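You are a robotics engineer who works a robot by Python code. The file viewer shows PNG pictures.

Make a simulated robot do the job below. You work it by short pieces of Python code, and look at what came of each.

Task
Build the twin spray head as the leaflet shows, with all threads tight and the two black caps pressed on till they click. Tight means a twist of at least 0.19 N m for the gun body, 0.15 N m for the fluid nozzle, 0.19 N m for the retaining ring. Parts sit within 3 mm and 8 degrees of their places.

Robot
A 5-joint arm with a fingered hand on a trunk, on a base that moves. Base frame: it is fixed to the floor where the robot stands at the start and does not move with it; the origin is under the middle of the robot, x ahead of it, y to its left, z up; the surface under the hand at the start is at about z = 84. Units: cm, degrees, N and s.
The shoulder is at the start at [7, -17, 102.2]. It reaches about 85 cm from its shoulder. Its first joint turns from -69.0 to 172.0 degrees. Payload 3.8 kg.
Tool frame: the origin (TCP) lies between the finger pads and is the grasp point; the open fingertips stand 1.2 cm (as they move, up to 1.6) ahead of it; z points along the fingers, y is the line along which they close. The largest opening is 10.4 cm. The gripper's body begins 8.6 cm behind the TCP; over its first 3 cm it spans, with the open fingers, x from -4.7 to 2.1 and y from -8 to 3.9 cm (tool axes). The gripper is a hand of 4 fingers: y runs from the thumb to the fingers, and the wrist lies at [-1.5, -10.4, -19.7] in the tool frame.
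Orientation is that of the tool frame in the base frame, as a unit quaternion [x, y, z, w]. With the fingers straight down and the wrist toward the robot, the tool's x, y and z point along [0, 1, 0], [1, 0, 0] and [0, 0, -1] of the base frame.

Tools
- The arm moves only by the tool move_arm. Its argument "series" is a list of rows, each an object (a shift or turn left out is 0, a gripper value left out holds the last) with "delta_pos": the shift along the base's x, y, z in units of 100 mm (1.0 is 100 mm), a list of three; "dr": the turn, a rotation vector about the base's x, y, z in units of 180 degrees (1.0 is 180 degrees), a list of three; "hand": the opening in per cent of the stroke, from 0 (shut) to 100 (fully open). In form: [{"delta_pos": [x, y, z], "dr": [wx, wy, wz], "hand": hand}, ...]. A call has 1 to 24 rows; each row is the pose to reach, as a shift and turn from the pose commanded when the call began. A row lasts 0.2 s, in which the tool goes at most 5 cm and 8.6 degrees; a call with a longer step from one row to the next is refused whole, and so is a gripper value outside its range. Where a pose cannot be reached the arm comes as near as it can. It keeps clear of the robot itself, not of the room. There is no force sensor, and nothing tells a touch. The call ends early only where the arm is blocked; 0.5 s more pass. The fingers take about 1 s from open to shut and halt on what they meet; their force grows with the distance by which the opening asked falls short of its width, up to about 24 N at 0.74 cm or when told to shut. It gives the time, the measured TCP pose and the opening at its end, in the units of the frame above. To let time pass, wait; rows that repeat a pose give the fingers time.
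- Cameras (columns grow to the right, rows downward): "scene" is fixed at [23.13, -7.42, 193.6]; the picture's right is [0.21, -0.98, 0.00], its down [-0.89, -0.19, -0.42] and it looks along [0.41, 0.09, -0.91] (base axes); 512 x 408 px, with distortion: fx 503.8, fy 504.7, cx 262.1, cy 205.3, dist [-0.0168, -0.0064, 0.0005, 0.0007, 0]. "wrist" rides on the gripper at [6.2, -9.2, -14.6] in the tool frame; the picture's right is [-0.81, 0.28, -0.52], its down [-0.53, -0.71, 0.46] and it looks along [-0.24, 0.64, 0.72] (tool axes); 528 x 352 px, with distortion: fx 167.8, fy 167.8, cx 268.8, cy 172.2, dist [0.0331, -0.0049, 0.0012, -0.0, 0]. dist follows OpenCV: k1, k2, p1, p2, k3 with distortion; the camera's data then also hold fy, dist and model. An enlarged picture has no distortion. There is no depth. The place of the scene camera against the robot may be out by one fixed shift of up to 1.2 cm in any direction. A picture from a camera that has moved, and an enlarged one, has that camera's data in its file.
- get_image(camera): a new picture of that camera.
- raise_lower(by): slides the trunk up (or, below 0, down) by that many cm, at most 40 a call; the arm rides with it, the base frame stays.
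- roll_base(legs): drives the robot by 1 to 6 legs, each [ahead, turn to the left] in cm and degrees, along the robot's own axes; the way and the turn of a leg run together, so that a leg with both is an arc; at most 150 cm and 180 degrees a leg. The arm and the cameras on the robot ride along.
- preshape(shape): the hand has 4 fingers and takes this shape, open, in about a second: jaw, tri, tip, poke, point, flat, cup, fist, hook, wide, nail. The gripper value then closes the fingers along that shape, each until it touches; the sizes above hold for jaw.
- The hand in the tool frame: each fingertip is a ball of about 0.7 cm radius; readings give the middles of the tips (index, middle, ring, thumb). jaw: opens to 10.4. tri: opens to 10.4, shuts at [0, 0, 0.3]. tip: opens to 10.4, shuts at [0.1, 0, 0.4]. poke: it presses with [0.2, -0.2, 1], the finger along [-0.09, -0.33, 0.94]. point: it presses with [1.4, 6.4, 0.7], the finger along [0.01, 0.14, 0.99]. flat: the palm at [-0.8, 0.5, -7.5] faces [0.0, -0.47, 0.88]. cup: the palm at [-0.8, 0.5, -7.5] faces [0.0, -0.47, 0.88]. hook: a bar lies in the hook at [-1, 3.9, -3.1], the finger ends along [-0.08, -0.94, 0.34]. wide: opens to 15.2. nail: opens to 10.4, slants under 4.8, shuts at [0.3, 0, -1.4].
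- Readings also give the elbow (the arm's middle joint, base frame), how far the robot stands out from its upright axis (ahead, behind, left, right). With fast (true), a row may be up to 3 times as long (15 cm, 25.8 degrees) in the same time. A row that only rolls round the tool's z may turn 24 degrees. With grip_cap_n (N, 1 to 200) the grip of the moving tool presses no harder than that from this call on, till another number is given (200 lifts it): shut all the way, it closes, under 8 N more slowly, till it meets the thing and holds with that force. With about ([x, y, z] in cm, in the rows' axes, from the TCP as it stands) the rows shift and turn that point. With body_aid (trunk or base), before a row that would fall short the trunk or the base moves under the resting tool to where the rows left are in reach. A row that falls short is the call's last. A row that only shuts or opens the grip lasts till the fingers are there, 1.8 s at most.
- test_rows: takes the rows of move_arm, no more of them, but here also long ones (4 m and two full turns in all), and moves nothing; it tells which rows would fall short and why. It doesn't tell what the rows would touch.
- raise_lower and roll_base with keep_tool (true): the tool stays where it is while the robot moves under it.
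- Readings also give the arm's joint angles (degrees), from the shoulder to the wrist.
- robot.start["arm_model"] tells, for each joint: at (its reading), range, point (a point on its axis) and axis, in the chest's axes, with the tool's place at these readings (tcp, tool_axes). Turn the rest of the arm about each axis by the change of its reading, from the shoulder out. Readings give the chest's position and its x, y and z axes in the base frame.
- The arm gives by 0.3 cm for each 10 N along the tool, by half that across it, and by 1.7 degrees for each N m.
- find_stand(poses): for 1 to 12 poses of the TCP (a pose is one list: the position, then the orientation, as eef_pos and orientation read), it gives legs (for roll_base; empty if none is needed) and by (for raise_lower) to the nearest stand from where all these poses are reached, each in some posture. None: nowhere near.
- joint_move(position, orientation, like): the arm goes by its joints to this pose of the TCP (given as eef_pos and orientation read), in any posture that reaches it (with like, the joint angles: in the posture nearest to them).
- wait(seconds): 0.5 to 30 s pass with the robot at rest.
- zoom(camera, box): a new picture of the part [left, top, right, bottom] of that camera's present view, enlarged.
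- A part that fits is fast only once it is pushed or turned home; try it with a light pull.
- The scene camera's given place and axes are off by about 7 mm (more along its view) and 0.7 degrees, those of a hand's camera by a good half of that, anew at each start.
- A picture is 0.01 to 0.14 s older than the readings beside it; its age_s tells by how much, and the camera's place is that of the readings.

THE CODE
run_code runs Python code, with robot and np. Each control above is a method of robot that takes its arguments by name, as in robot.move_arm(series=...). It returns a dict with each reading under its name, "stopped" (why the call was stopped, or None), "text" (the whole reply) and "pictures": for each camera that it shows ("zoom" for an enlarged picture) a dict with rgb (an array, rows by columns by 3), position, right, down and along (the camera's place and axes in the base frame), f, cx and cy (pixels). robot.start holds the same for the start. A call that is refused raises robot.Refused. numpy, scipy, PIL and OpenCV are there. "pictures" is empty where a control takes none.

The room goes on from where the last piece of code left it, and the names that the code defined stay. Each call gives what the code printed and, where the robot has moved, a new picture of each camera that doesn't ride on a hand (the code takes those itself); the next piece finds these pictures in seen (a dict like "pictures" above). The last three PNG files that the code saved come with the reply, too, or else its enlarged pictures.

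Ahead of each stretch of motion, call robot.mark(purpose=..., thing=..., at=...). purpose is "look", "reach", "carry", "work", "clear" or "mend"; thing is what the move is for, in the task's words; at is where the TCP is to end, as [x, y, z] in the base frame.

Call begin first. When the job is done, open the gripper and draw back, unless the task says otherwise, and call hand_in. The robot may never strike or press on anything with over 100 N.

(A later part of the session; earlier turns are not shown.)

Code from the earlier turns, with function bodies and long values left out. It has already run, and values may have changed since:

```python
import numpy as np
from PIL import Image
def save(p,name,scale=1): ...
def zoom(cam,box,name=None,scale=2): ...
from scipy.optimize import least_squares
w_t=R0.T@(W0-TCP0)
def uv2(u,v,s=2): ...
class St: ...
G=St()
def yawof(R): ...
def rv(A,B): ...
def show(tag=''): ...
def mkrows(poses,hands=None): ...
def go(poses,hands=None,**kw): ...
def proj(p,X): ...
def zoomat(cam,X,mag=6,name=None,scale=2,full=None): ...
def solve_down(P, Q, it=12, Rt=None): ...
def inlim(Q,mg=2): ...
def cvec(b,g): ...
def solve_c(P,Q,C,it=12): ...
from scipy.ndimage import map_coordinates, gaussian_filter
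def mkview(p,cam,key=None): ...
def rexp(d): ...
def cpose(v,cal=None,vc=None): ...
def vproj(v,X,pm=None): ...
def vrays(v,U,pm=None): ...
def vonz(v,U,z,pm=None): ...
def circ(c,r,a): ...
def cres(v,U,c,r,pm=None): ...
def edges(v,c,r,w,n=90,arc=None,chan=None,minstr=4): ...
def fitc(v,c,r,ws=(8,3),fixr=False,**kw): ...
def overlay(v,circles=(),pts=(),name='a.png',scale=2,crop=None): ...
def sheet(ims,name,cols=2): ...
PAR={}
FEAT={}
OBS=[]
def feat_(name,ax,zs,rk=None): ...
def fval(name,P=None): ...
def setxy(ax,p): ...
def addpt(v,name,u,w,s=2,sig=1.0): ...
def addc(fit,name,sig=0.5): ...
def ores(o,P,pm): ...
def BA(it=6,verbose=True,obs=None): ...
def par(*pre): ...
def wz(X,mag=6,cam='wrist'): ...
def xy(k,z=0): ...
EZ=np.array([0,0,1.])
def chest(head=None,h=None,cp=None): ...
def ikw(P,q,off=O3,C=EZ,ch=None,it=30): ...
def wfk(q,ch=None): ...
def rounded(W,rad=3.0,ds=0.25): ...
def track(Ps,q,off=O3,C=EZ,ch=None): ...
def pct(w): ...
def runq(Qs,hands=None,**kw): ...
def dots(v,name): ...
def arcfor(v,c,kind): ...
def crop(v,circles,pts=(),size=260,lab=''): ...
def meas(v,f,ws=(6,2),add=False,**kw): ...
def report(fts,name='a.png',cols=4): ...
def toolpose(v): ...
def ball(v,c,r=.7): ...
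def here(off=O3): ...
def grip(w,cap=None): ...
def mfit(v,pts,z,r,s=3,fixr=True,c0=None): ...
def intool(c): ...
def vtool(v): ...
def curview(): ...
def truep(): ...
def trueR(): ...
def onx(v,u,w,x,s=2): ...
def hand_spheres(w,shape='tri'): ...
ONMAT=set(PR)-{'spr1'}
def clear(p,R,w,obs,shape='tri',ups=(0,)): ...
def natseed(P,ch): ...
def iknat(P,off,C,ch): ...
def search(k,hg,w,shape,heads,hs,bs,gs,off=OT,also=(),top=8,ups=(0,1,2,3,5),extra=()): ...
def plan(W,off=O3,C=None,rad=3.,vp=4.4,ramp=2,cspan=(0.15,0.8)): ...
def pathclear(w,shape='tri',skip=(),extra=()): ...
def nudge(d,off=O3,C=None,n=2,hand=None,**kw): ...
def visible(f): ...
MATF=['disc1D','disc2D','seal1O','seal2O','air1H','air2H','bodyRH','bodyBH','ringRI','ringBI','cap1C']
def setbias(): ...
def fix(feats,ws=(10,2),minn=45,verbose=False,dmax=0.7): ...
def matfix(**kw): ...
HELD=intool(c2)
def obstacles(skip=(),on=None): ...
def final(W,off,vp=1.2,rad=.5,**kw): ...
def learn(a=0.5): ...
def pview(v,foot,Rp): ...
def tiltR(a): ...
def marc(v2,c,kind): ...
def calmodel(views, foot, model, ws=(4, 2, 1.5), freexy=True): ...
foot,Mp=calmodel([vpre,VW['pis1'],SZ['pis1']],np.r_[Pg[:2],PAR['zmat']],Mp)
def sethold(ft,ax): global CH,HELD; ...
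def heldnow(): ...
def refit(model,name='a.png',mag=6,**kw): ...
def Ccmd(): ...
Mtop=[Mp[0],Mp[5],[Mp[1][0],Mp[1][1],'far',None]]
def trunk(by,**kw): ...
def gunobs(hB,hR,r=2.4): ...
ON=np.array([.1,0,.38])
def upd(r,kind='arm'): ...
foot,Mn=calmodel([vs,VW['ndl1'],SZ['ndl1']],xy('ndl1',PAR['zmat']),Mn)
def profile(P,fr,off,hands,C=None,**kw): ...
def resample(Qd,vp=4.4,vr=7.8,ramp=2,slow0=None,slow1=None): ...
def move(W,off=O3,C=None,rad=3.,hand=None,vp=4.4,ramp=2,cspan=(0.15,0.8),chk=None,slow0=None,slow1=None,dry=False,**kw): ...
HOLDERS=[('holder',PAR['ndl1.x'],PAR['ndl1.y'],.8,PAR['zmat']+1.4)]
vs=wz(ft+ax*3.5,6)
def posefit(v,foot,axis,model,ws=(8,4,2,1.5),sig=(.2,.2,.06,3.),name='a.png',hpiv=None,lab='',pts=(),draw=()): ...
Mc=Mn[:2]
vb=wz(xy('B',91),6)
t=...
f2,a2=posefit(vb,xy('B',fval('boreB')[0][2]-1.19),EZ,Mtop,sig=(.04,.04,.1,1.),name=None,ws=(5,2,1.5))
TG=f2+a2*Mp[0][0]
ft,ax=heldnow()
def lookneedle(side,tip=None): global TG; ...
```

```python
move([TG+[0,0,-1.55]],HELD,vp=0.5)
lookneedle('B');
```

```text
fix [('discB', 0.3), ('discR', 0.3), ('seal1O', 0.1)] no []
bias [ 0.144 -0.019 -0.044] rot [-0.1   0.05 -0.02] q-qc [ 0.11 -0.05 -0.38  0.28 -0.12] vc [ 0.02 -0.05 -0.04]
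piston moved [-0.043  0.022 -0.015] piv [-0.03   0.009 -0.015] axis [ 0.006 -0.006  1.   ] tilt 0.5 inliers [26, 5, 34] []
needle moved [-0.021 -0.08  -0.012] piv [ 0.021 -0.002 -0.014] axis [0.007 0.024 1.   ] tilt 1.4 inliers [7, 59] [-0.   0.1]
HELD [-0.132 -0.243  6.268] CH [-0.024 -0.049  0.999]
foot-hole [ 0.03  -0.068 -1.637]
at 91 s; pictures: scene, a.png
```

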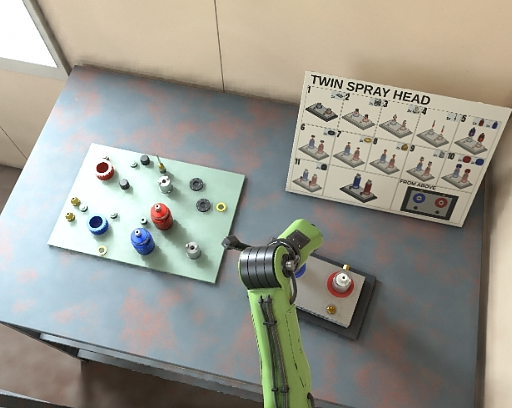

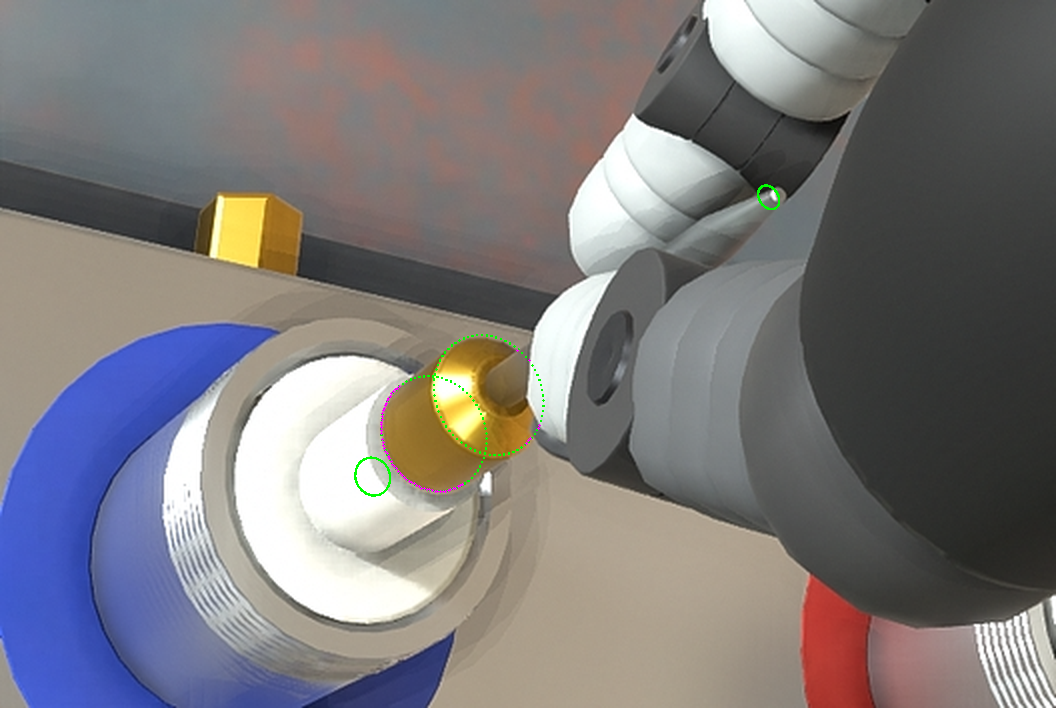

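```python
robot.mark(purpose='clear',thing='first needle',at=list(G.p+[0,0,4]))
grip(pct(2.0))
ft,ax=lookneedle('B');print('tip',ft+ax*PAR['hndl']-xy('B',PAR['zplate']))
search('ndl2',5.8,1.4,'tip',[G.head],[120,122,124,126,128],(0,),(0,-5),off=ON,top=10);
```

```text
opening 1.99 [[0.02, 1.69, 0.35], [-0.8, -0.5, -4.85], [-2.47, -0.75, -5.67], [-0.04, -1.79, 0.32]]
fix [('discB', 0.2), ('seal1O', 0.1)] no ['discR']
bias [ 0.167 -0.022  0.001] rot [-0.09  0.01 -0.02] q-qc [ 0.11 -0.05 -0.38  0.28 -0.12] vc [ 0.02 -0.05 -0.04]
piston moved [-0.019  0.021 -0.009] piv [-0.017  0.009 -0.009] axis [ 0.001 -0.005  1.   ] tilt 0.3 inliers [33, 3, 40] []
needle moved [ 0.272  0.103 -0.01 ] piv [-0.015  0.    -0.014] axis [-0.043  0.006  0.999] tilt 2.5 inliers [14, 7] [-0. -0.]
HELD [ 0.088 -0.054  6.289] CH [ 0.015 -0.013  1.   ]
foot-hole [ 0.317  0.032 -1.603]
tip [-0.042  0.089 11.306]
2.41 air2 13.2 120 0 0 24 [] [ 70.  -8.  25. -58.  -4.]
2.41 air2 13.2 122 0 0 24 [] [ 71.  -8.  18. -52.  -4.]
2.42 air2 13.2 120 0 -5 17 [] [ 68.  -7.  28. -59.   4.]
2.42 air2 13.2 122 0 -5 17 [] [ 68.  -7.  24. -55.   4.]
at 93 s; pictures: scene, a.png
```

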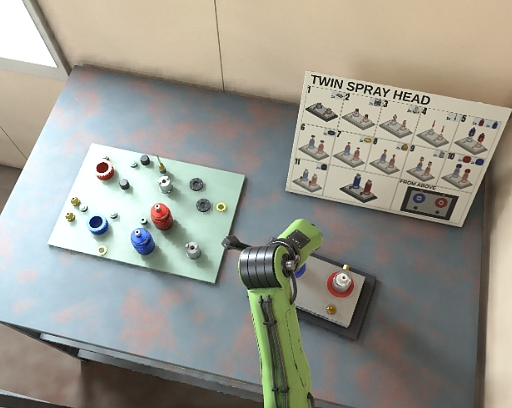

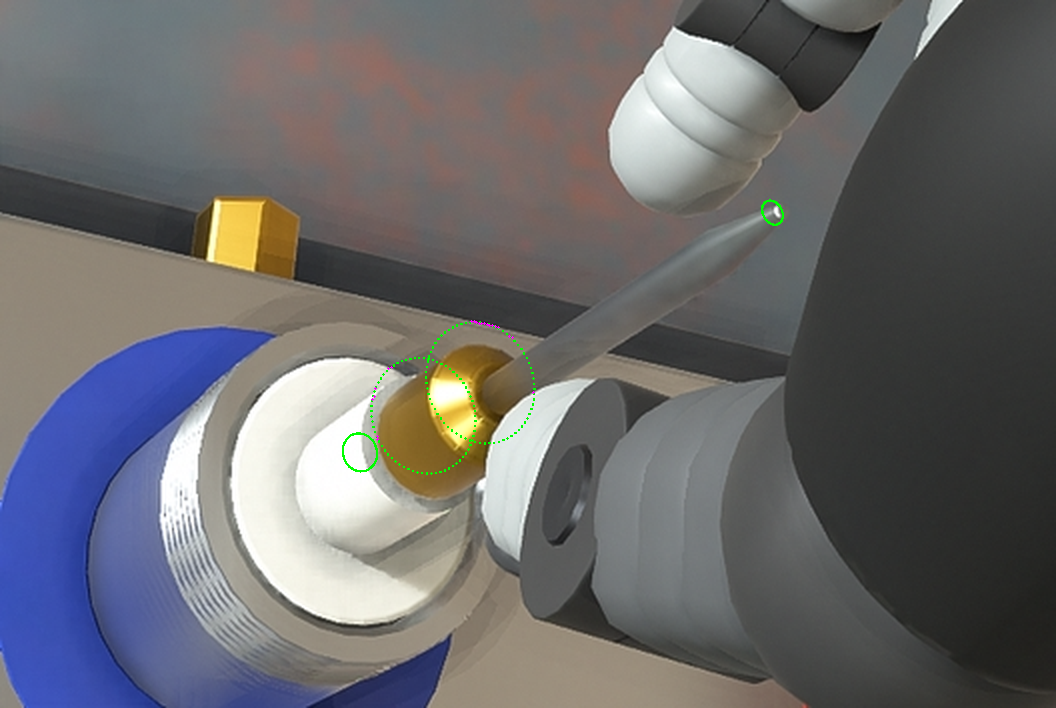

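```python
Pg=xy('ndl2',PAR['zmat']+5.8);dh=119.5-G.cp[2];ON=np.array([.08,0,.38])
robot.mark(purpose='reach',thing='second needle',at=list(Pg))
p0=here(ON)
move([p0+[0,0,4.6],Pg+[0,0,4-dh]],ON,EZ,rad=[1.3],slow0=(1.5,1.5),hand=[pct(2)]*5+[pct(1.6)],chk=(2.,'tip',(),gunobs(98.7,92.4,.25)));show()
trunk(dh);matfix()
vs=wz(xy('ndl2',89.5),6);overlay(vs,[(xy('ndl2',PAR['zmat']+h),r) for h,r in((1.73,.59),(2.96,.59),(5.8,.2),(7.93,.1))],name='a.png');save(G.full,'b.png',2)
```

```text
path clearance (0.6107052229387746, 'gunB')
 t=95.9 p=[ 77.9   29.55 107.42] yaw=24.6 z=[-0.002 -0.006 -1.   ] open=1.4 q=[ 71.3  -8.1  30.9 -65.7  -4.6] chest=[  1.05   16.598 131.96 ] head=13.21 | meas-fk [0.    0.122 0.023] [-0.1  -0.07  0.02] | meas-cmd [0.078 0.155 0.082] [-0.35  0.09  0.17]
trunk 131.96 -> 119.52 t 97.9
fix [('disc2D', 0.1), ('air2H', 0.3), ('ringRI', 0.2), ('cap1C', 0.6)] no []
bias [0.075 0.057 0.319] rot [-0.17  0.03  0.04] q-qc [ 0.68 -0.01 -0.87  0.05 -0.11] vc [ 0.07 -0.05  0.06]
at 98 s; pictures: scene, a.png, b.png
```

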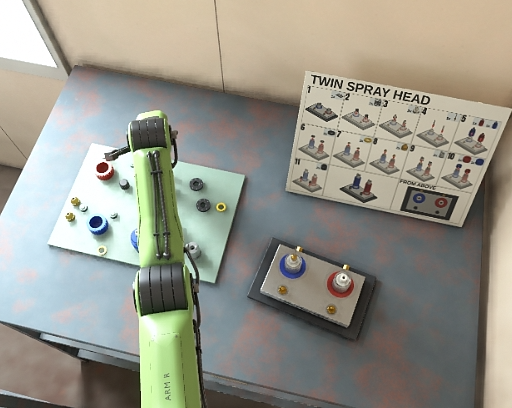

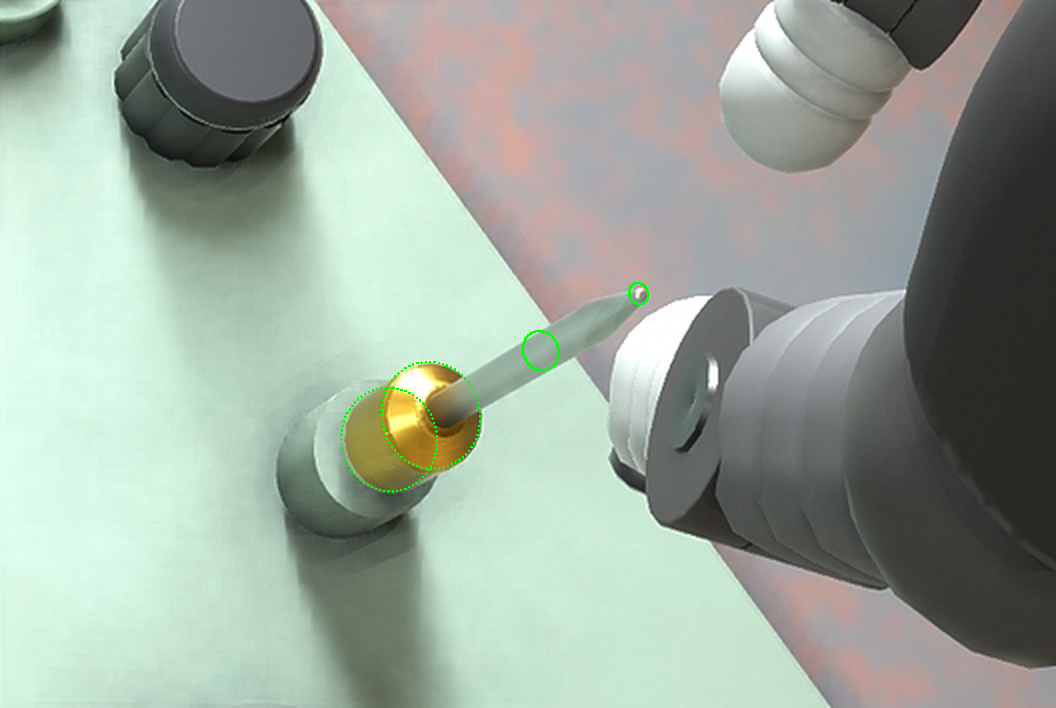

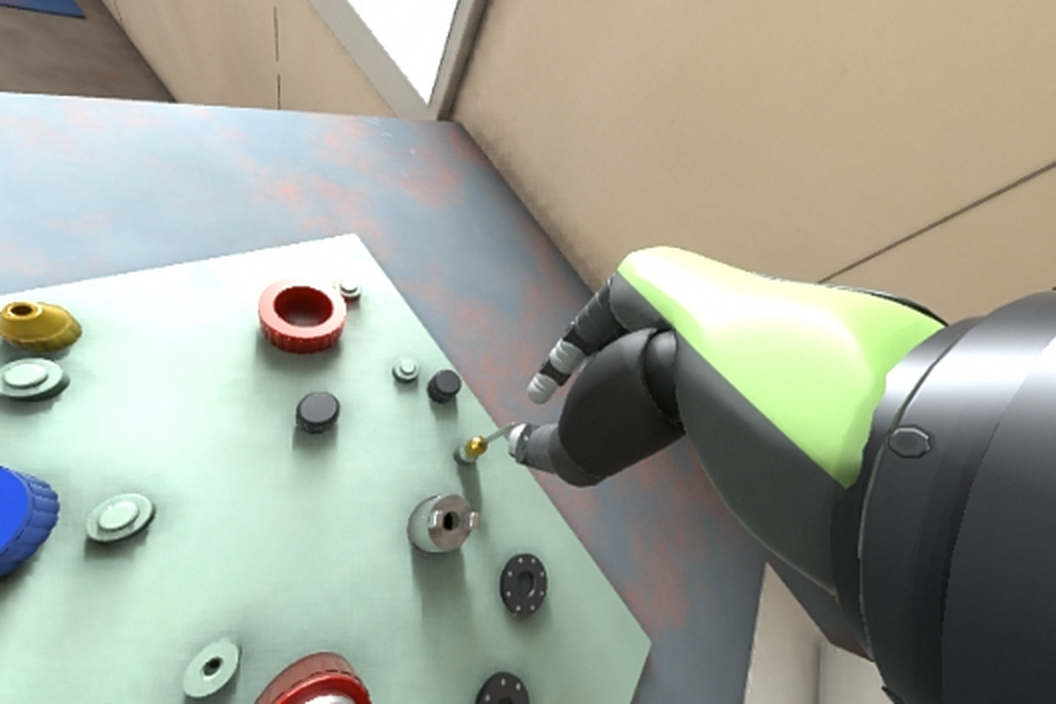

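```python
addpt(vs,'ndl2T',640,294);BA(2,False);setbias()
Pg=xy('ndl2',PAR['zmat']+5.8);G.bias[2]-=0.1
move([Pg+[0,0,2.5],Pg],ON,vp=1.4,rad=.5)
matfix();learn();vs=wz(xy('ndl2',89.5),6)
foot,ax=posefit(vs,xy('ndl2',PAR['zmat']),EZ,Mn,sig=(.1,.1,.01,.1),name=None,ws=(4,2))
e=intool(foot+[0,0,5.8]);print('shaft in tool',e)
if abs(e[0]-.08)>.1 or abs(e[1])>.2: nudge(trueR()@((e-ON)*[1,1,0]),ON);matfix();print(intool(foot+[0,0,5.8]))
grip(0,7);matfix()
vs=wz(xy('ndl2',89.5),6);overlay(vs,[(foot+[0,0,h],r) for h,r in((1.73,.59),(2.96,.59),(5.8,.2),(7.93,.1))],name='a.png')
```

```text
bias [0.075 0.057 0.319] rot [-0.17  0.03  0.04] q-qc [ 0.68 -0.01 -0.87  0.05 -0.11] vc [ 0.07 -0.05  0.06]
fix [('disc2D', 0.2), ('ringRI', 0.2), ('cap1C', 0.6)] no ['air2H']
bias [0.202 0.043 0.258] rot [-0.32 -0.04  0.06] q-qc [ 1.48 -0.02 -2.51  1.   -0.13] vc [0.03 0.12 0.  ]
 moved [ 0.005 -0.013  0.002] piv [ 0.006 -0.012  0.002] axis [0. 0. 1.] tilt 0.0 inliers [24, 46, 46] []
shaft in tool [ 0.108 -0.123  0.403]
opening 0.01 [[0.11, 0.56, 0.36], [-0.84, -0.32, -5.05], [-2.5, -0.72, -5.85], [0.05, -0.79, 0.24]]
fix [('disc2D', 0.1), ('ringRI', 0.2), ('cap1C', 0.5)] no ['air2H']
bias [0.18  0.03  0.218] rot [-0.33 -0.02  0.07] q-qc [ 1.38 -0.02 -2.51  1.   -0.13] vc [0.03 0.11 0.01]
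at 101 s; pictures: scene, a.png
```

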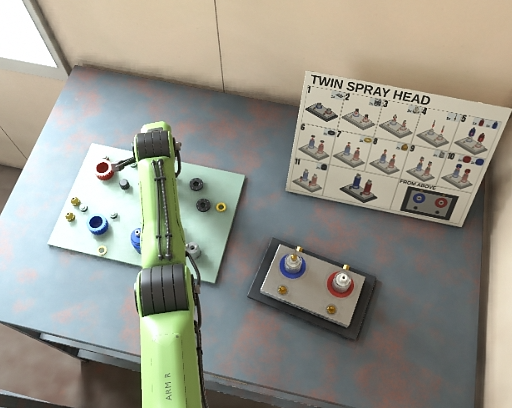

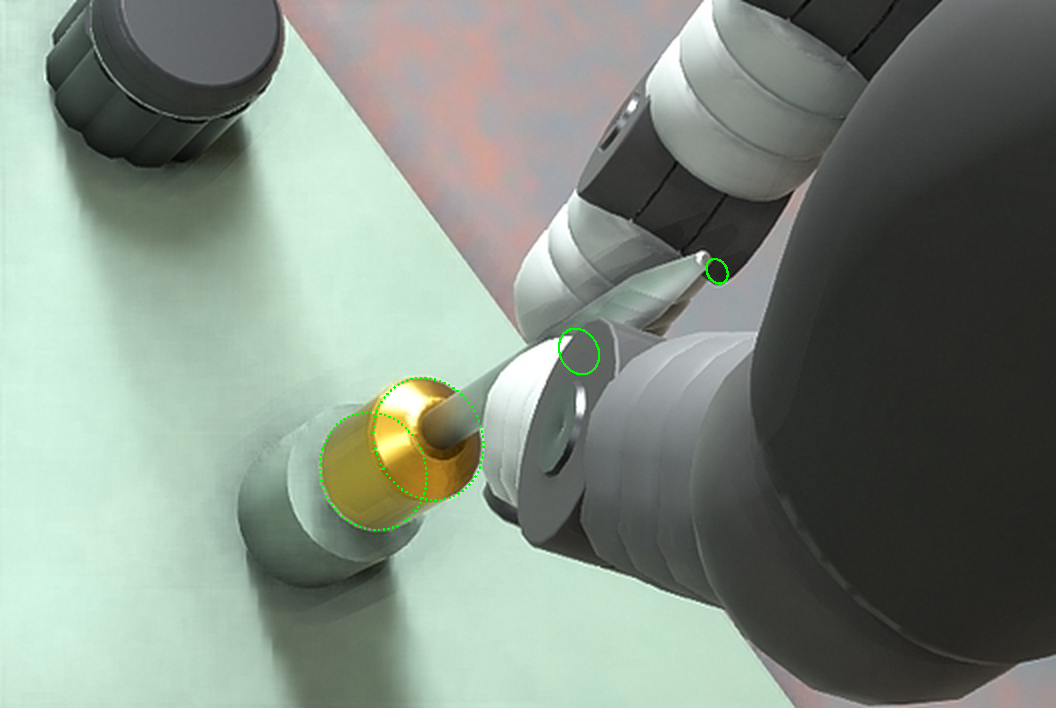

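```python
ft,ax=posefit(vs,foot,EZ,Mc,sig=(.06,.06,.02,3),hpiv=1.,pts=[(PAR['hndl'],(703,257))],name=None);sethold(ft,ax);print('pinch',intool(ft+ax*5.8))
ONMAT.discard('ndl2');HOLDERS.append(('holder',PAR['ndl2.x'],PAR['ndl2.y'],.8,PAR['zmat']+1.4))
robot.mark(purpose='carry',thing='second needle',at=list(xy('R',97)))
trunk(1.0);matfix()
ft,ax=heldnow();vs=wz(ft+ax*4.8,6);overlay(vs,[(ft+ax*h,r) for h,r in((1.73,.59),(2.96,.59),(5.8,.2),(7.93,.1))],name='a.png');print(G.st['fingertips'])
```

```text
moved [-0.017 -0.052  0.003] piv [-0.02  -0.025  0.003] axis [-0.003  0.027  1.   ] tilt 1.5 inliers [46, 42] [-0.  -0.1]
HELD [ 0.101 -0.122  6.159] CH [-0.02  -0.006  1.   ]
pinch [ 0.218 -0.085  0.36 ]
trunk 119.50666666666666 -> 120.34 t 101.5
fix [('disc2D', 0.2), ('ringRI', 0.1), ('cap1C', 0.4)] no ['air2H']
bias [0.158 0.024 0.241] rot [-0.31  0.06  0.09] q-qc [ 1.28 -0.02 -1.91  0.5  -0.13] vc [-0.11  0.03 -0.03]
[[0.23, 0.56, 0.44], [-0.83, -0.29, -5.53], [-2.48, -0.63, -6.16], [0.05, -0.79, 0.24]]
at 102 s; pictures: scene, a.png
```

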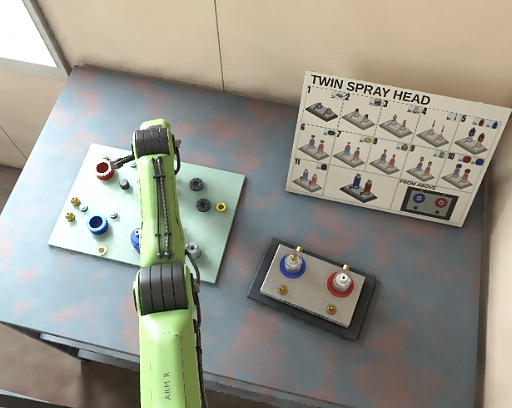

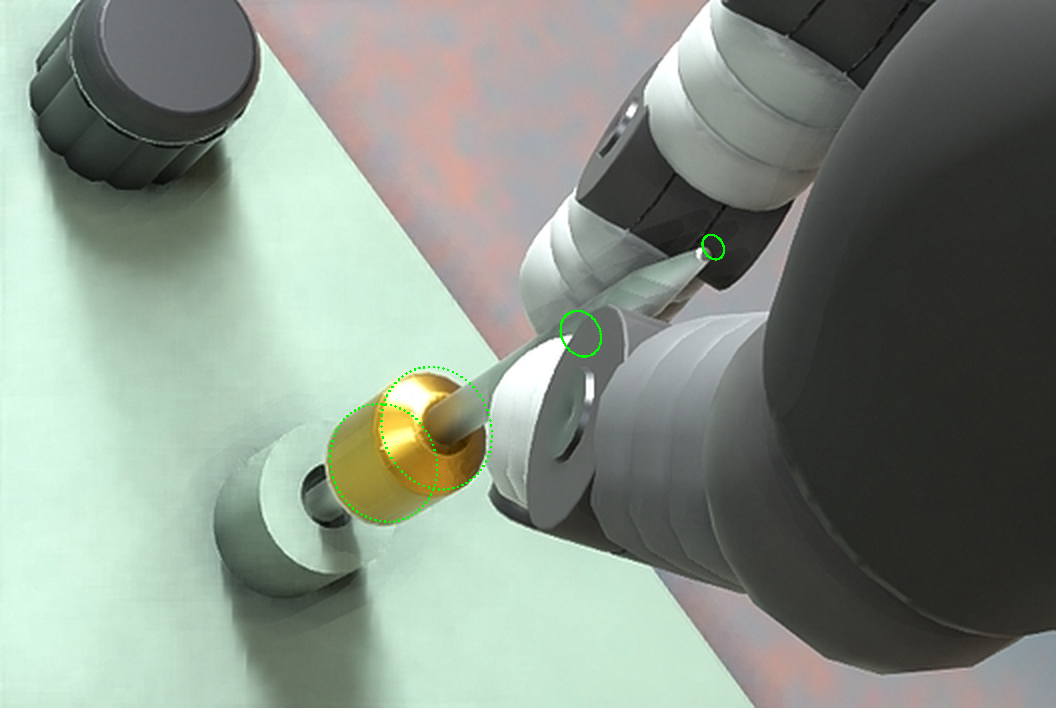

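```python
ft,ax=posefit(vs,ft,ax,Mc,sig=(.06,.06,.15,3),hpiv=5.8,pts=[(PAR['hndl'],(704,254))],name=None);sethold(ft,ax);print('pinch',intool(ft+ax*5.8))
trunk(141-G.cp[2]);G.bias=np.array([.1,-.03,.15])
zt=fval('stemR')[0][2]
move([[66,-9,98.5],xy('R',zt+2.6),xy('R',zt+0.5)],HELD,EZ,rad=[6,1.5],chk=(.3,'tip',(),gunobs(98.7,92.4,.7)));show()
fix(['discB','discR'],minn=40)
ft,ax=heldnow();vs=wz(ft+ax*3.5,6);print(G.st['fingertips'])
overlay(vs,[fval('stemR')]+[(ft+ax*h,r) for h,r in((0,.2),(1.73,.59),(2.96,.59),(7.9,.1))],name='a.png')
```

```text
moved [-0.023 -0.006 -0.102] piv [-0.042 -0.002 -0.102] axis [-0.005  0.027  1.   ] tilt 1.6 inliers [48, 53] [ 0. -0.]
HELD [ 0.105 -0.145  6.261] CH [-0.022 -0.004  1.   ]
pinch [ 0.234 -0.124  0.462]
trunk 120.465 -> 140.96 t 105.0
path clearance (5.758677746976101, 'gunR')
 t=108.7 p=[ 57.55 -16.91  99.14] yaw=-57.8 z=[ 0.  0. -1.] open=0.01 q=[  9.2  34.8  96.8 -93.1  69.4] chest=[  1.148  16.605 140.982] head=13.21 | meas-fk [ 0.005 -0.009  0.02 ] [0.01 0.01 0.09] | meas-cmd [ 0.172 -0.009  0.167] [0.   0.   0.15]
fix [('discB', 0.3), ('discR', 0.2)] no []
bias [ 0.114 -0.01   0.165] rot [-0.01  0.04  0.05] q-qc [ 0.33 -0.01 -0.13 -0.1  -0.24] vc [ 0.11 -0.    0.  ]
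[[0.29, 0.33, 0.31], [-0.72, -0.23, -5.91], [-2.53, -0.32, -6.5], [0.12, -0.49, 0.27]]
at 109 s; pictures: scene, a.png
```

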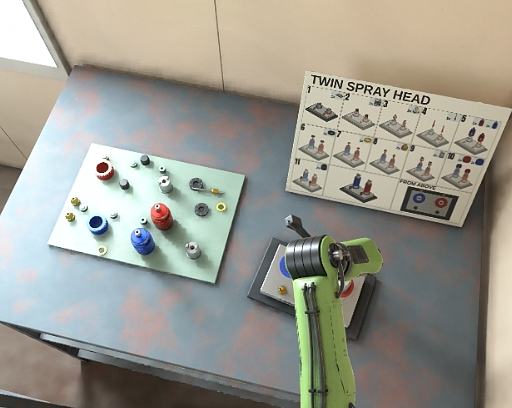

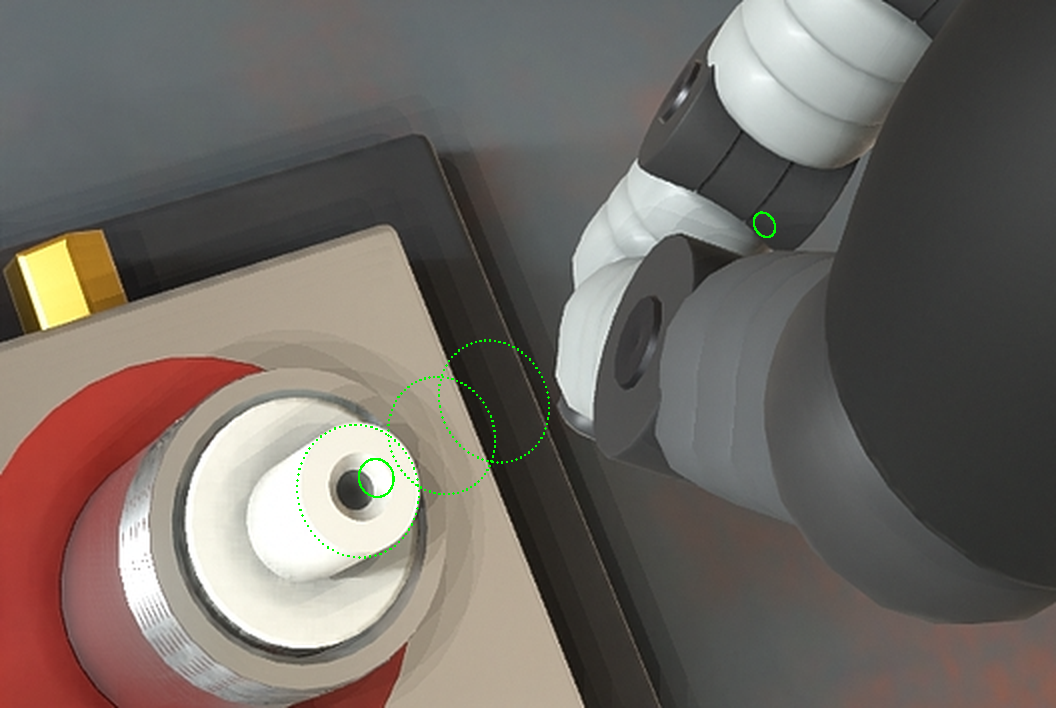

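```python
vsn=mkview(zoom('scene',[165,160,250,228]),'scene');overlay(vsn,[fval('disc1D'),fval('disc2D'),fval('seal1O'),fval('air2H')],name='a.png')
save(robot.get_image(camera='wrist')['pictures']['wrist'],'b.png',2)
```

```text
at 109 s; pictures: a.png, b.png
```

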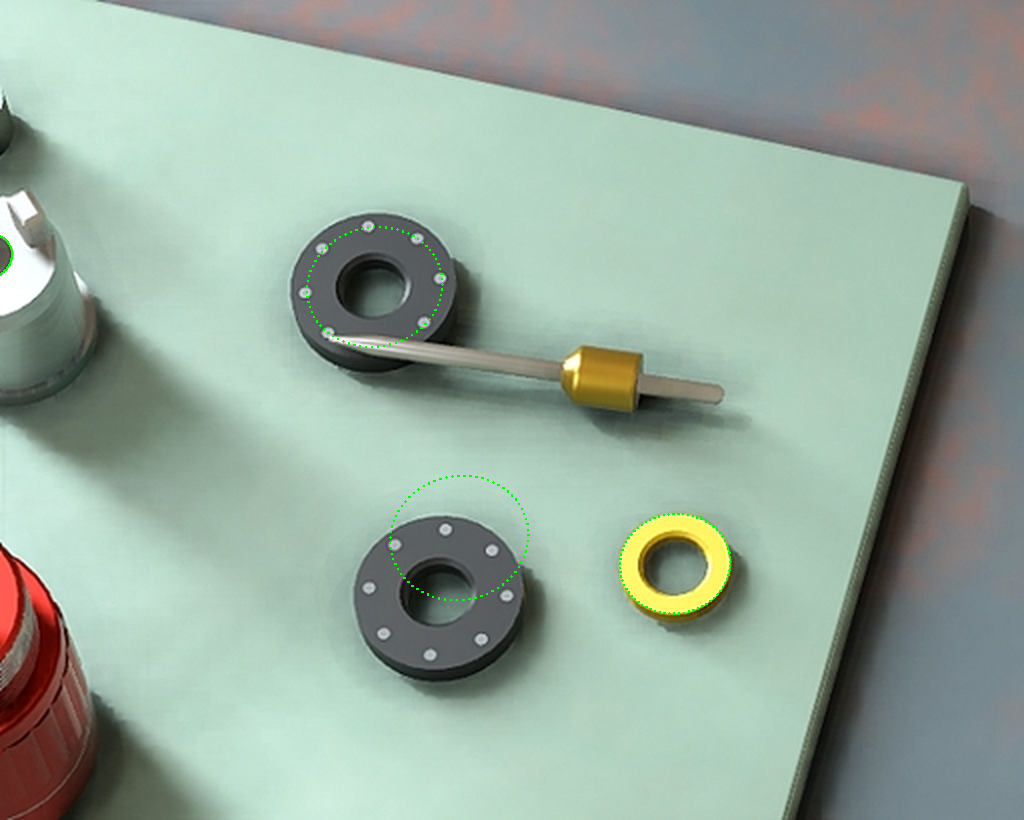

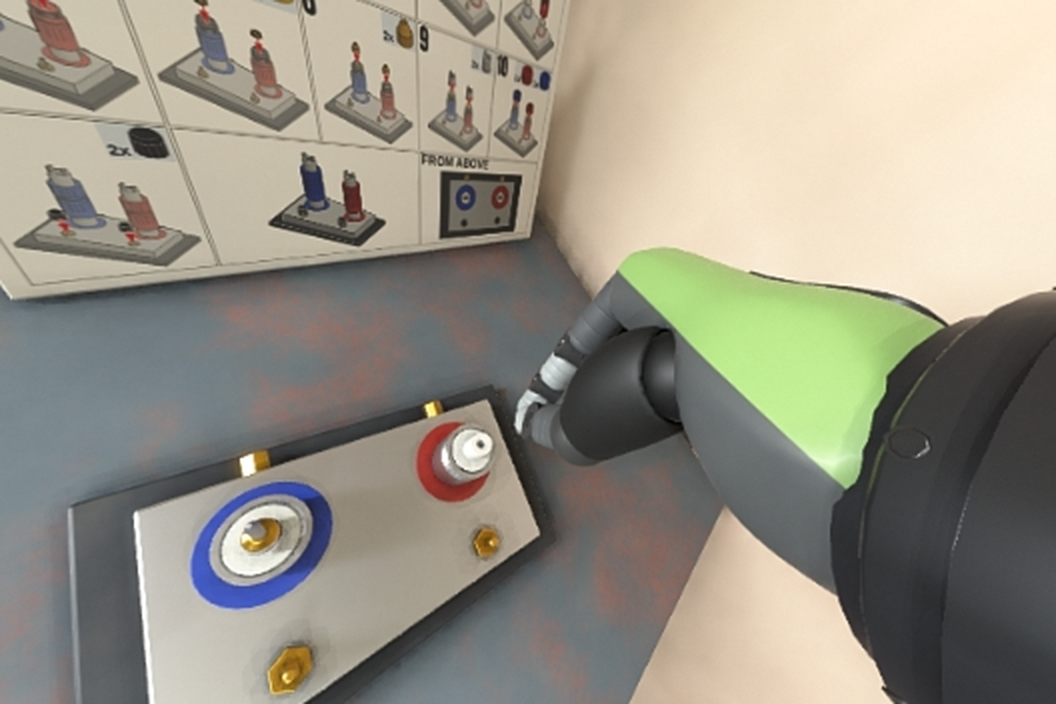

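```python
def retire(k):
    n=k+'_old%d'%len(G.log);setxy(n,xy(k))
    for o in OBS:
        ax,zs,rk=FEAT[o['f']]
        if ax==k: f2=o['f']+'@'+n;FEAT[f2]=(n,zs,rk);o['f']=f2
retire('disc1');setxy('disc1',vonz(vsn,uv2(438,592),fval('disc1D')[0][2])[0]);meas(vsn,'disc1D',add=True);BA(2,False);par('disc1.','zm')
zm=PAR['zmat']+.08
NC=vonz(vsn,uv2(609,380),zm+.6)[0];NT=vonz(vsn,uv2(328,338),zm+.85)[0];NF=vonz(vsn,uv2(724,395),zm+.5)[0]
print(NC,NT,NF,np.linalg.norm(NT-NF),np.linalg.norm(NC-NF),'az',np.degrees(np.arctan2(*(NT-NF)[1::-1])))
for h in(128,130,132,134):
    for g in(-4,0,4):
        ch=chest(None,h);q=iknat(NC,np.array([.2,0,-.8]),cvec(0,g),ch)
        if q is not None: print(h,g,q.round(),round(yawof(wfk(q,ch)[1]),1))
CX=np.array([-1.,0,0]);OC=np.array([.2,0,-.8])
for h in(128,132,136,141):
    ch=chest(None,h)
    for sd in([0,20,70,20,-90],[0,20,70,20,90],[0,20,70,20,0]):
        q,e=ikw(xy('R',94),sd,OC,CX,ch,60);p,R=wfk(q,ch)
        print(h,q.round(),round(e,3),'tool z',R[:,2].round(2),'W',(p+R@w_t).round(1))
```

```text
disc1.x=69.584(0.04) disc1.y=17.456(0.04) zmat=84.749(0.16)
[74.744 15.288 85.429] [74.407 20.916 85.679] [74.928 12.998 85.329] 7.942503814368607 2.2992324114073055 az 93.76634932830265
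128 -4 [ 42.   3.  52. -57.  10.] 3.7
128 0 [ 43.   2.  51. -57.   3.] 9.4
128 4 [ 43.   2.  51. -57.  -4.] 15.2
130 -4 [ 43.   2.  47. -53.  10.] 3.8
130 0 [ 43.   2.  46. -53.   3.] 9.5
130 4 [ 44.   2.  46. -53.  -4.] 15.3
132 -4 [ 44.   2.  41. -48.  10.] 3.9
132 0 [ 44.   2.  40. -48.   3.] 9.6
132 4 [ 45.   2.  40. -48.  -4.] 15.4
134 -4 [ 45.   2.  34. -42.   9.] 4.0
134 0 [ 46.   2.  33. -42.   2.] 9.7
134 4 [ 47.   2.  32. -42.  -5.] 15.5
128 [ -13.   51.   67.   43. -221.] 0.0 tool z [ 0.41  0.91 -0.  ] W [ 40.1 -29.6  92.3]
128 [-13.  51.  67.  43. 139.] 0.0 tool z [ 0.41  0.91 -0.  ] W [ 40.1 -29.6  92.3]
128 [-13.  51.  67.  43. 139.] 0.0 tool z [0.41 0.91 0.  ] W [ 40.1 -29.6  92.3]
132 [ -10.   45.   62.   43. -226.] 0.0 tool z [ 0.49  0.87 -0.  ] W [ 39.  -28.   92.3]
132 [-10.  45.  62.  43. 134.] 0.0 tool z [0.49 0.87 0.  ] W [ 39.  -28.   92.3]
132 [-10.  45.  62.  43. 134.] 0.0 tool z [ 0.49  0.87 -0.  ] W [ 39.  -28.   92.3]
136 [  -7.   39.   54.   45. -231.] 0.0 tool z [0.57 0.82 0.  ] W [ 38.2 -26.4  92.3]
136 [ -7.  39.  54.  45. 129.] 0.0 tool z [0.57 0.82 0.  ] W [ 38.2 -26.4  92.3]
136 [ -7.  39.  54.  45. 129.] 0.0 tool z [0.57 0.82 0.  ] W [ 38.2 -26.4  92.3]
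141 [   1.   33.   38.   51. -237.] 0.0 tool z [0.65 0.76 0.  ] W [ 37.3 -24.4  92.3]
141 [  1.  33.  38.  51. 123.] 0.0 tool z [0.65 0.76 0.  ] W [ 37.3 -24.4  92.3]
141 [  1.  33.  38.  51. 123.] 0.0 tool z [0.65 0.76 0.  ] W [ 37.3 -24.4  92.3]
at 109 s; pictures: none, as the robot has not moved
```

```python
robot.mark(purpose='mend',thing='fallen needle',at=list(NC))
upd(robot.preshape(shape='nail'));print(G.st['fingertips'])
dh=131-G.cp[2];ONL=np.array([.25,0,0])
p0=here(ONL)
Qs=move([[66,-9,101],NC+[0,0,4-dh]],ONL,cvec(0,-3.5),rad=[6],dry=True,chk=(5,'tip',(),gunobs(98.7,92.4,.7)))
n=len(Qs);runq(Qs,[pct(2.3)]*n);trunk(dh);show();print(G.st['fingertips'])
matfix()
vs=wz(truep()+[0,0,-1.5],4);overlay(vs,[],[ball(vs,truep()+trueR()@np.array(t)) for t in G.st['fingertips']]+[vproj(vs,[NC,NT,NF])],name='a.png')
```

```text
[[0.03, 5.45, 0.41], [-0.74, -0.42, -4.91], [-2.51, -0.65, -5.7], [0.04, -5.53, 0.4]]
path clearance (1.9780816300068067, 'gunB')
trunk 140.97285714285718 -> 131.17 t 114.5
 t=114.5 p=[74.82 14.86 89.64] yaw=4.1 z=[-0.005  0.062 -0.998] open=2.34 q=[ 42.8   2.8  55.  -60.7   9.1] chest=[  1.125  16.617 131.04 ] head=13.21 | meas-fk [-0.092 -0.021  0.125] [0.13 0.09 0.02] | meas-cmd [ 0.195 -0.202  0.352] [ 0.07  0.04 -0.19]
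[[0.28, 1.9, -1.44], [-0.89, -0.37, -4.64], [-2.53, -0.65, -5.68], [0.17, -2.03, -1.5]]
fix [('disc1D', 0.3), ('disc2D', 0.8), ('air2H', 0.3)] no ['seal1O', 'bodyRH', 'cap1C']
bias [ 0.195 -0.149  0.365] rot [-0.03  0.05 -0.27] q-qc [ 0.56  0.18 -0.63  0.1   0.08] vc [-0.08 -0.01  0.02]
at 114 s; pictures: scene, a.png
```

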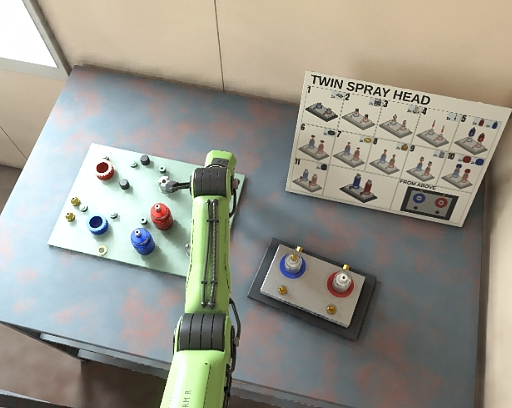

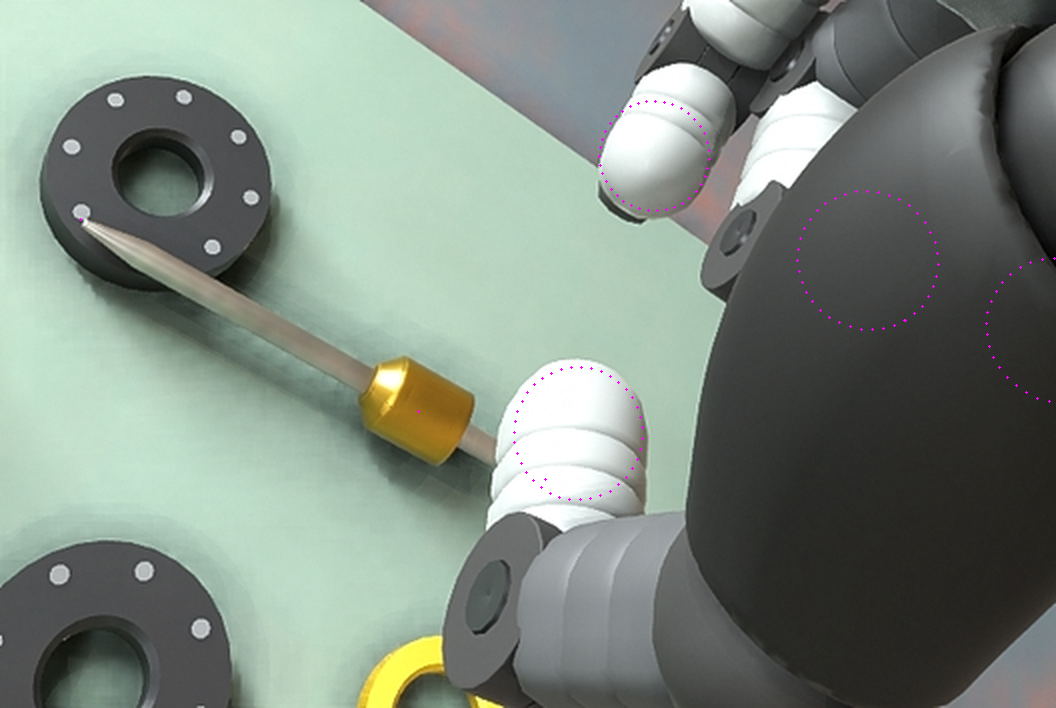

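```python
p,R=truep(),trueR()
v1=wz(p+R@[0,1,-1.6],6);overlay(v1,[],[ball(v1,p+R@np.array(t)) for t in G.st['fingertips']],name='a.png',scale=3)
for x in(0,-.2): print('middle DIP',onx(vs,738,232,x),'PIP',onx(vs,790,70,x))
print('index DIP',onx(vs,662,40,1.1),'thumb IP',onx(vs,488,596,1.0),'nail',onx(vs,602,190,.7),onx(vs,640,222,-.1))
Mn_=[[2.96,.59],[1.73,.59]]
```

```text
middle DIP [ 0.    -0.068 -3.506] PIP [ 0.     2.21  -3.752]
middle DIP [-0.2    0.216 -3.153] PIP [-0.2    2.57  -3.408]
index DIP [ 1.1    2.748 -2.405] thumb IP [ 1.    -4.406 -2.478] nail [ 0.7    1.196 -1.167] [-0.1    1.368 -0.798]
at 114 s; pictures: a.png
```

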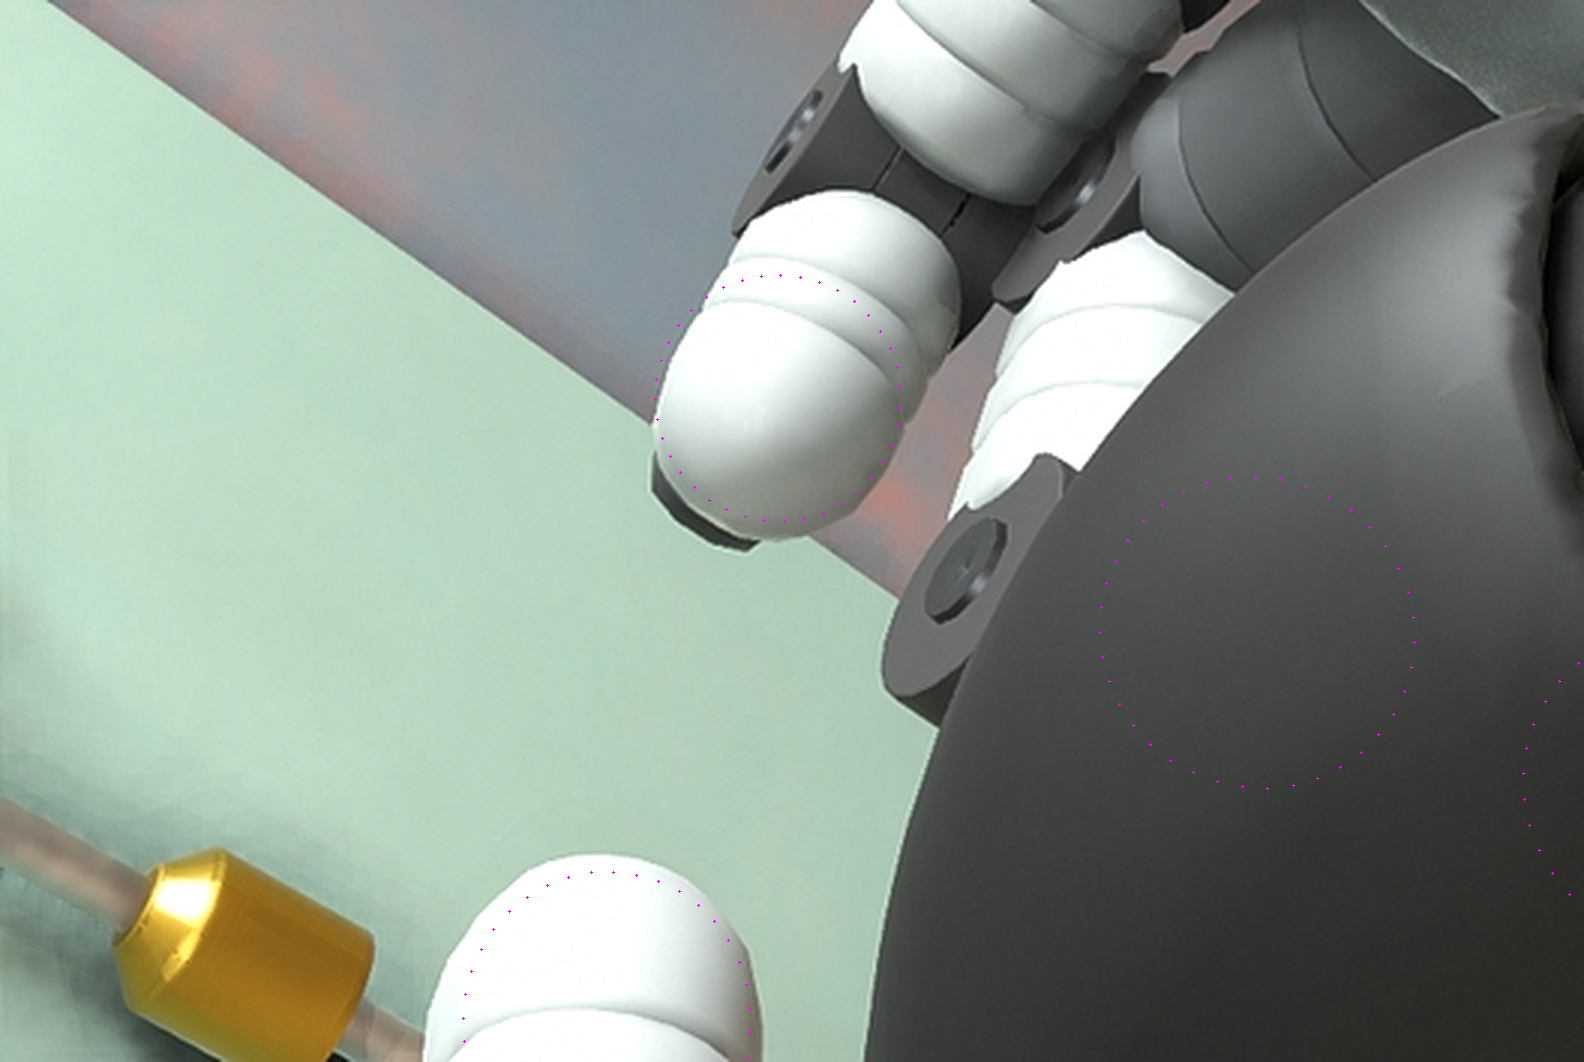

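```python
ONL=np.array([.24,-.06,-1.47]);Pg=np.r_[NC[:2],PAR['zmat']+.08+.63]
G.bias=np.array([.2,-.12,.32])
move([Pg+[0,0,3],Pg],ONL,vp=2.2,rad=.5,slow1=(.6,.5));show()
matfix();G.bslow=G.bias.copy();print('off',here(ONL)-Pg,G.st['fingertips'])
vs=wz(NC,5);overlay(vs,[],[ball(vs,truep()+trueR()@np.array(t)) for t in G.st['fingertips']]+[vproj(vs,[NC,NT,NF])],name='a.png')
```

```text
t=116.0 p=[75.   15.2  84.12] yaw=4.5 z=[-0.004  0.061 -0.998] open=2.35 q=[ 44.6   2.4  40.4 -47.9   8.6] chest=[  1.103  16.615 131.066] head=13.21 | meas-fk [-0.008 -0.011  0.123] [ 0.01 -0.04 -0.11] | meas-cmd [ 0.384 -0.064  0.477] [-0.01 -0.06 -0.23]
fix [('disc1D', 0.3), ('disc2D', 0.9), ('air2H', 0.4)] no []
bias [ 0.332 -0.103  0.521] rot [-0.01  0.09 -0.24] q-qc [ 1.07  0.1  -1.39  0.34  0.02] vc [-0.07 -0.    0.03]
off [0.132 0.017 0.201] [[0.28, 1.9, -1.44], [-0.89, -0.37, -4.64], [-2.53, -0.65, -5.68], [0.17, -2.03, -1.5]]
at 116 s; pictures: scene, a.png
```

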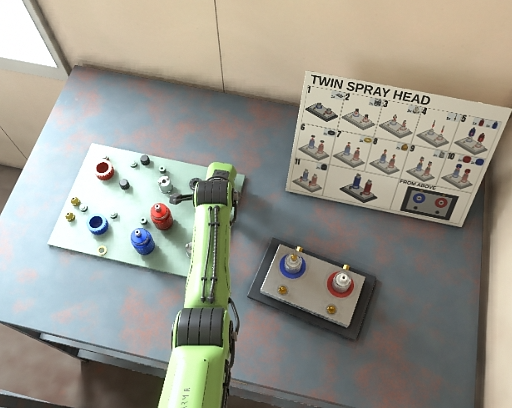

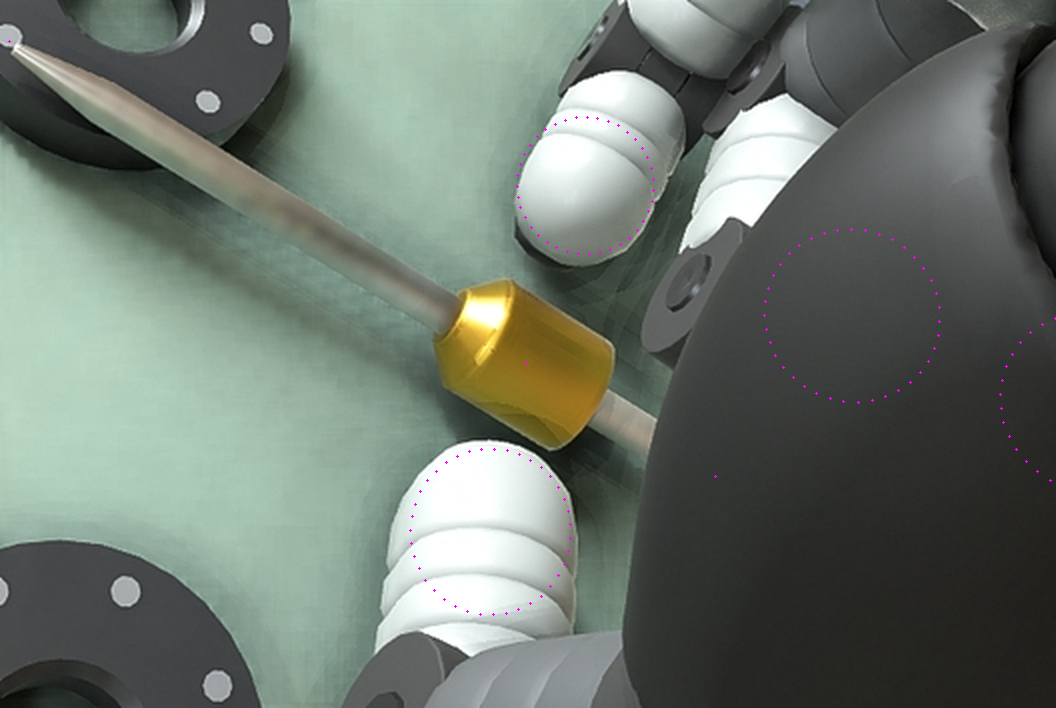

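```python
MATF.remove('disc2D');OBS[:]=[o for o in OBS if not(o['f']=='disc2D' and isinstance(o['v']['key'],int) and o['v']['key']>=len(G.log)-1)]
nudge([-.12,0,-.25],ONL);matfix();print('off',here(ONL)-Pg,G.st['fingertips'])
grip(0,5);matfix();print('off',here(ONL)-Pg)
vs=wz(NC+[0,1,0],4);overlay(vs,[],[ball(vs,truep()+trueR()@np.array(t)) for t in G.st['fingertips']]+[vproj(vs,[NC,NT,NF])],name='a.png')
```

```text
fix [('disc1D', 0.1), ('air2H', 0.1)] no []
bias [ 0.424 -0.042  0.705] rot [ 0.05 -0.22 -0.23] q-qc [ 1.1   0.12 -0.99  0.1   0.14] vc [ 0.08 -0.01  0.04]
off [0.104 0.078 0.135] [[0.28, 1.9, -1.44], [-0.89, -0.37, -4.64], [-2.53, -0.65, -5.68], [0.1, -1.93, -1.48]]
opening 1.37 [[0.28, 1.27, -1.39], [-0.89, -0.37, -4.64], [-2.53, -0.65, -5.68], [0.3, -1.41, -1.49]]
fix [('disc1D', 0.1), ('air2H', 0.1)] no []
bias [0.426 0.05  0.714] rot [ 0.06 -0.31 -0.21] q-qc [ 1.1   0.02 -0.99  0.2   0.14] vc [-0.01 -0.01 -0.01]
off [0.106 0.17  0.144]
at 117 s; pictures: scene, a.png
```

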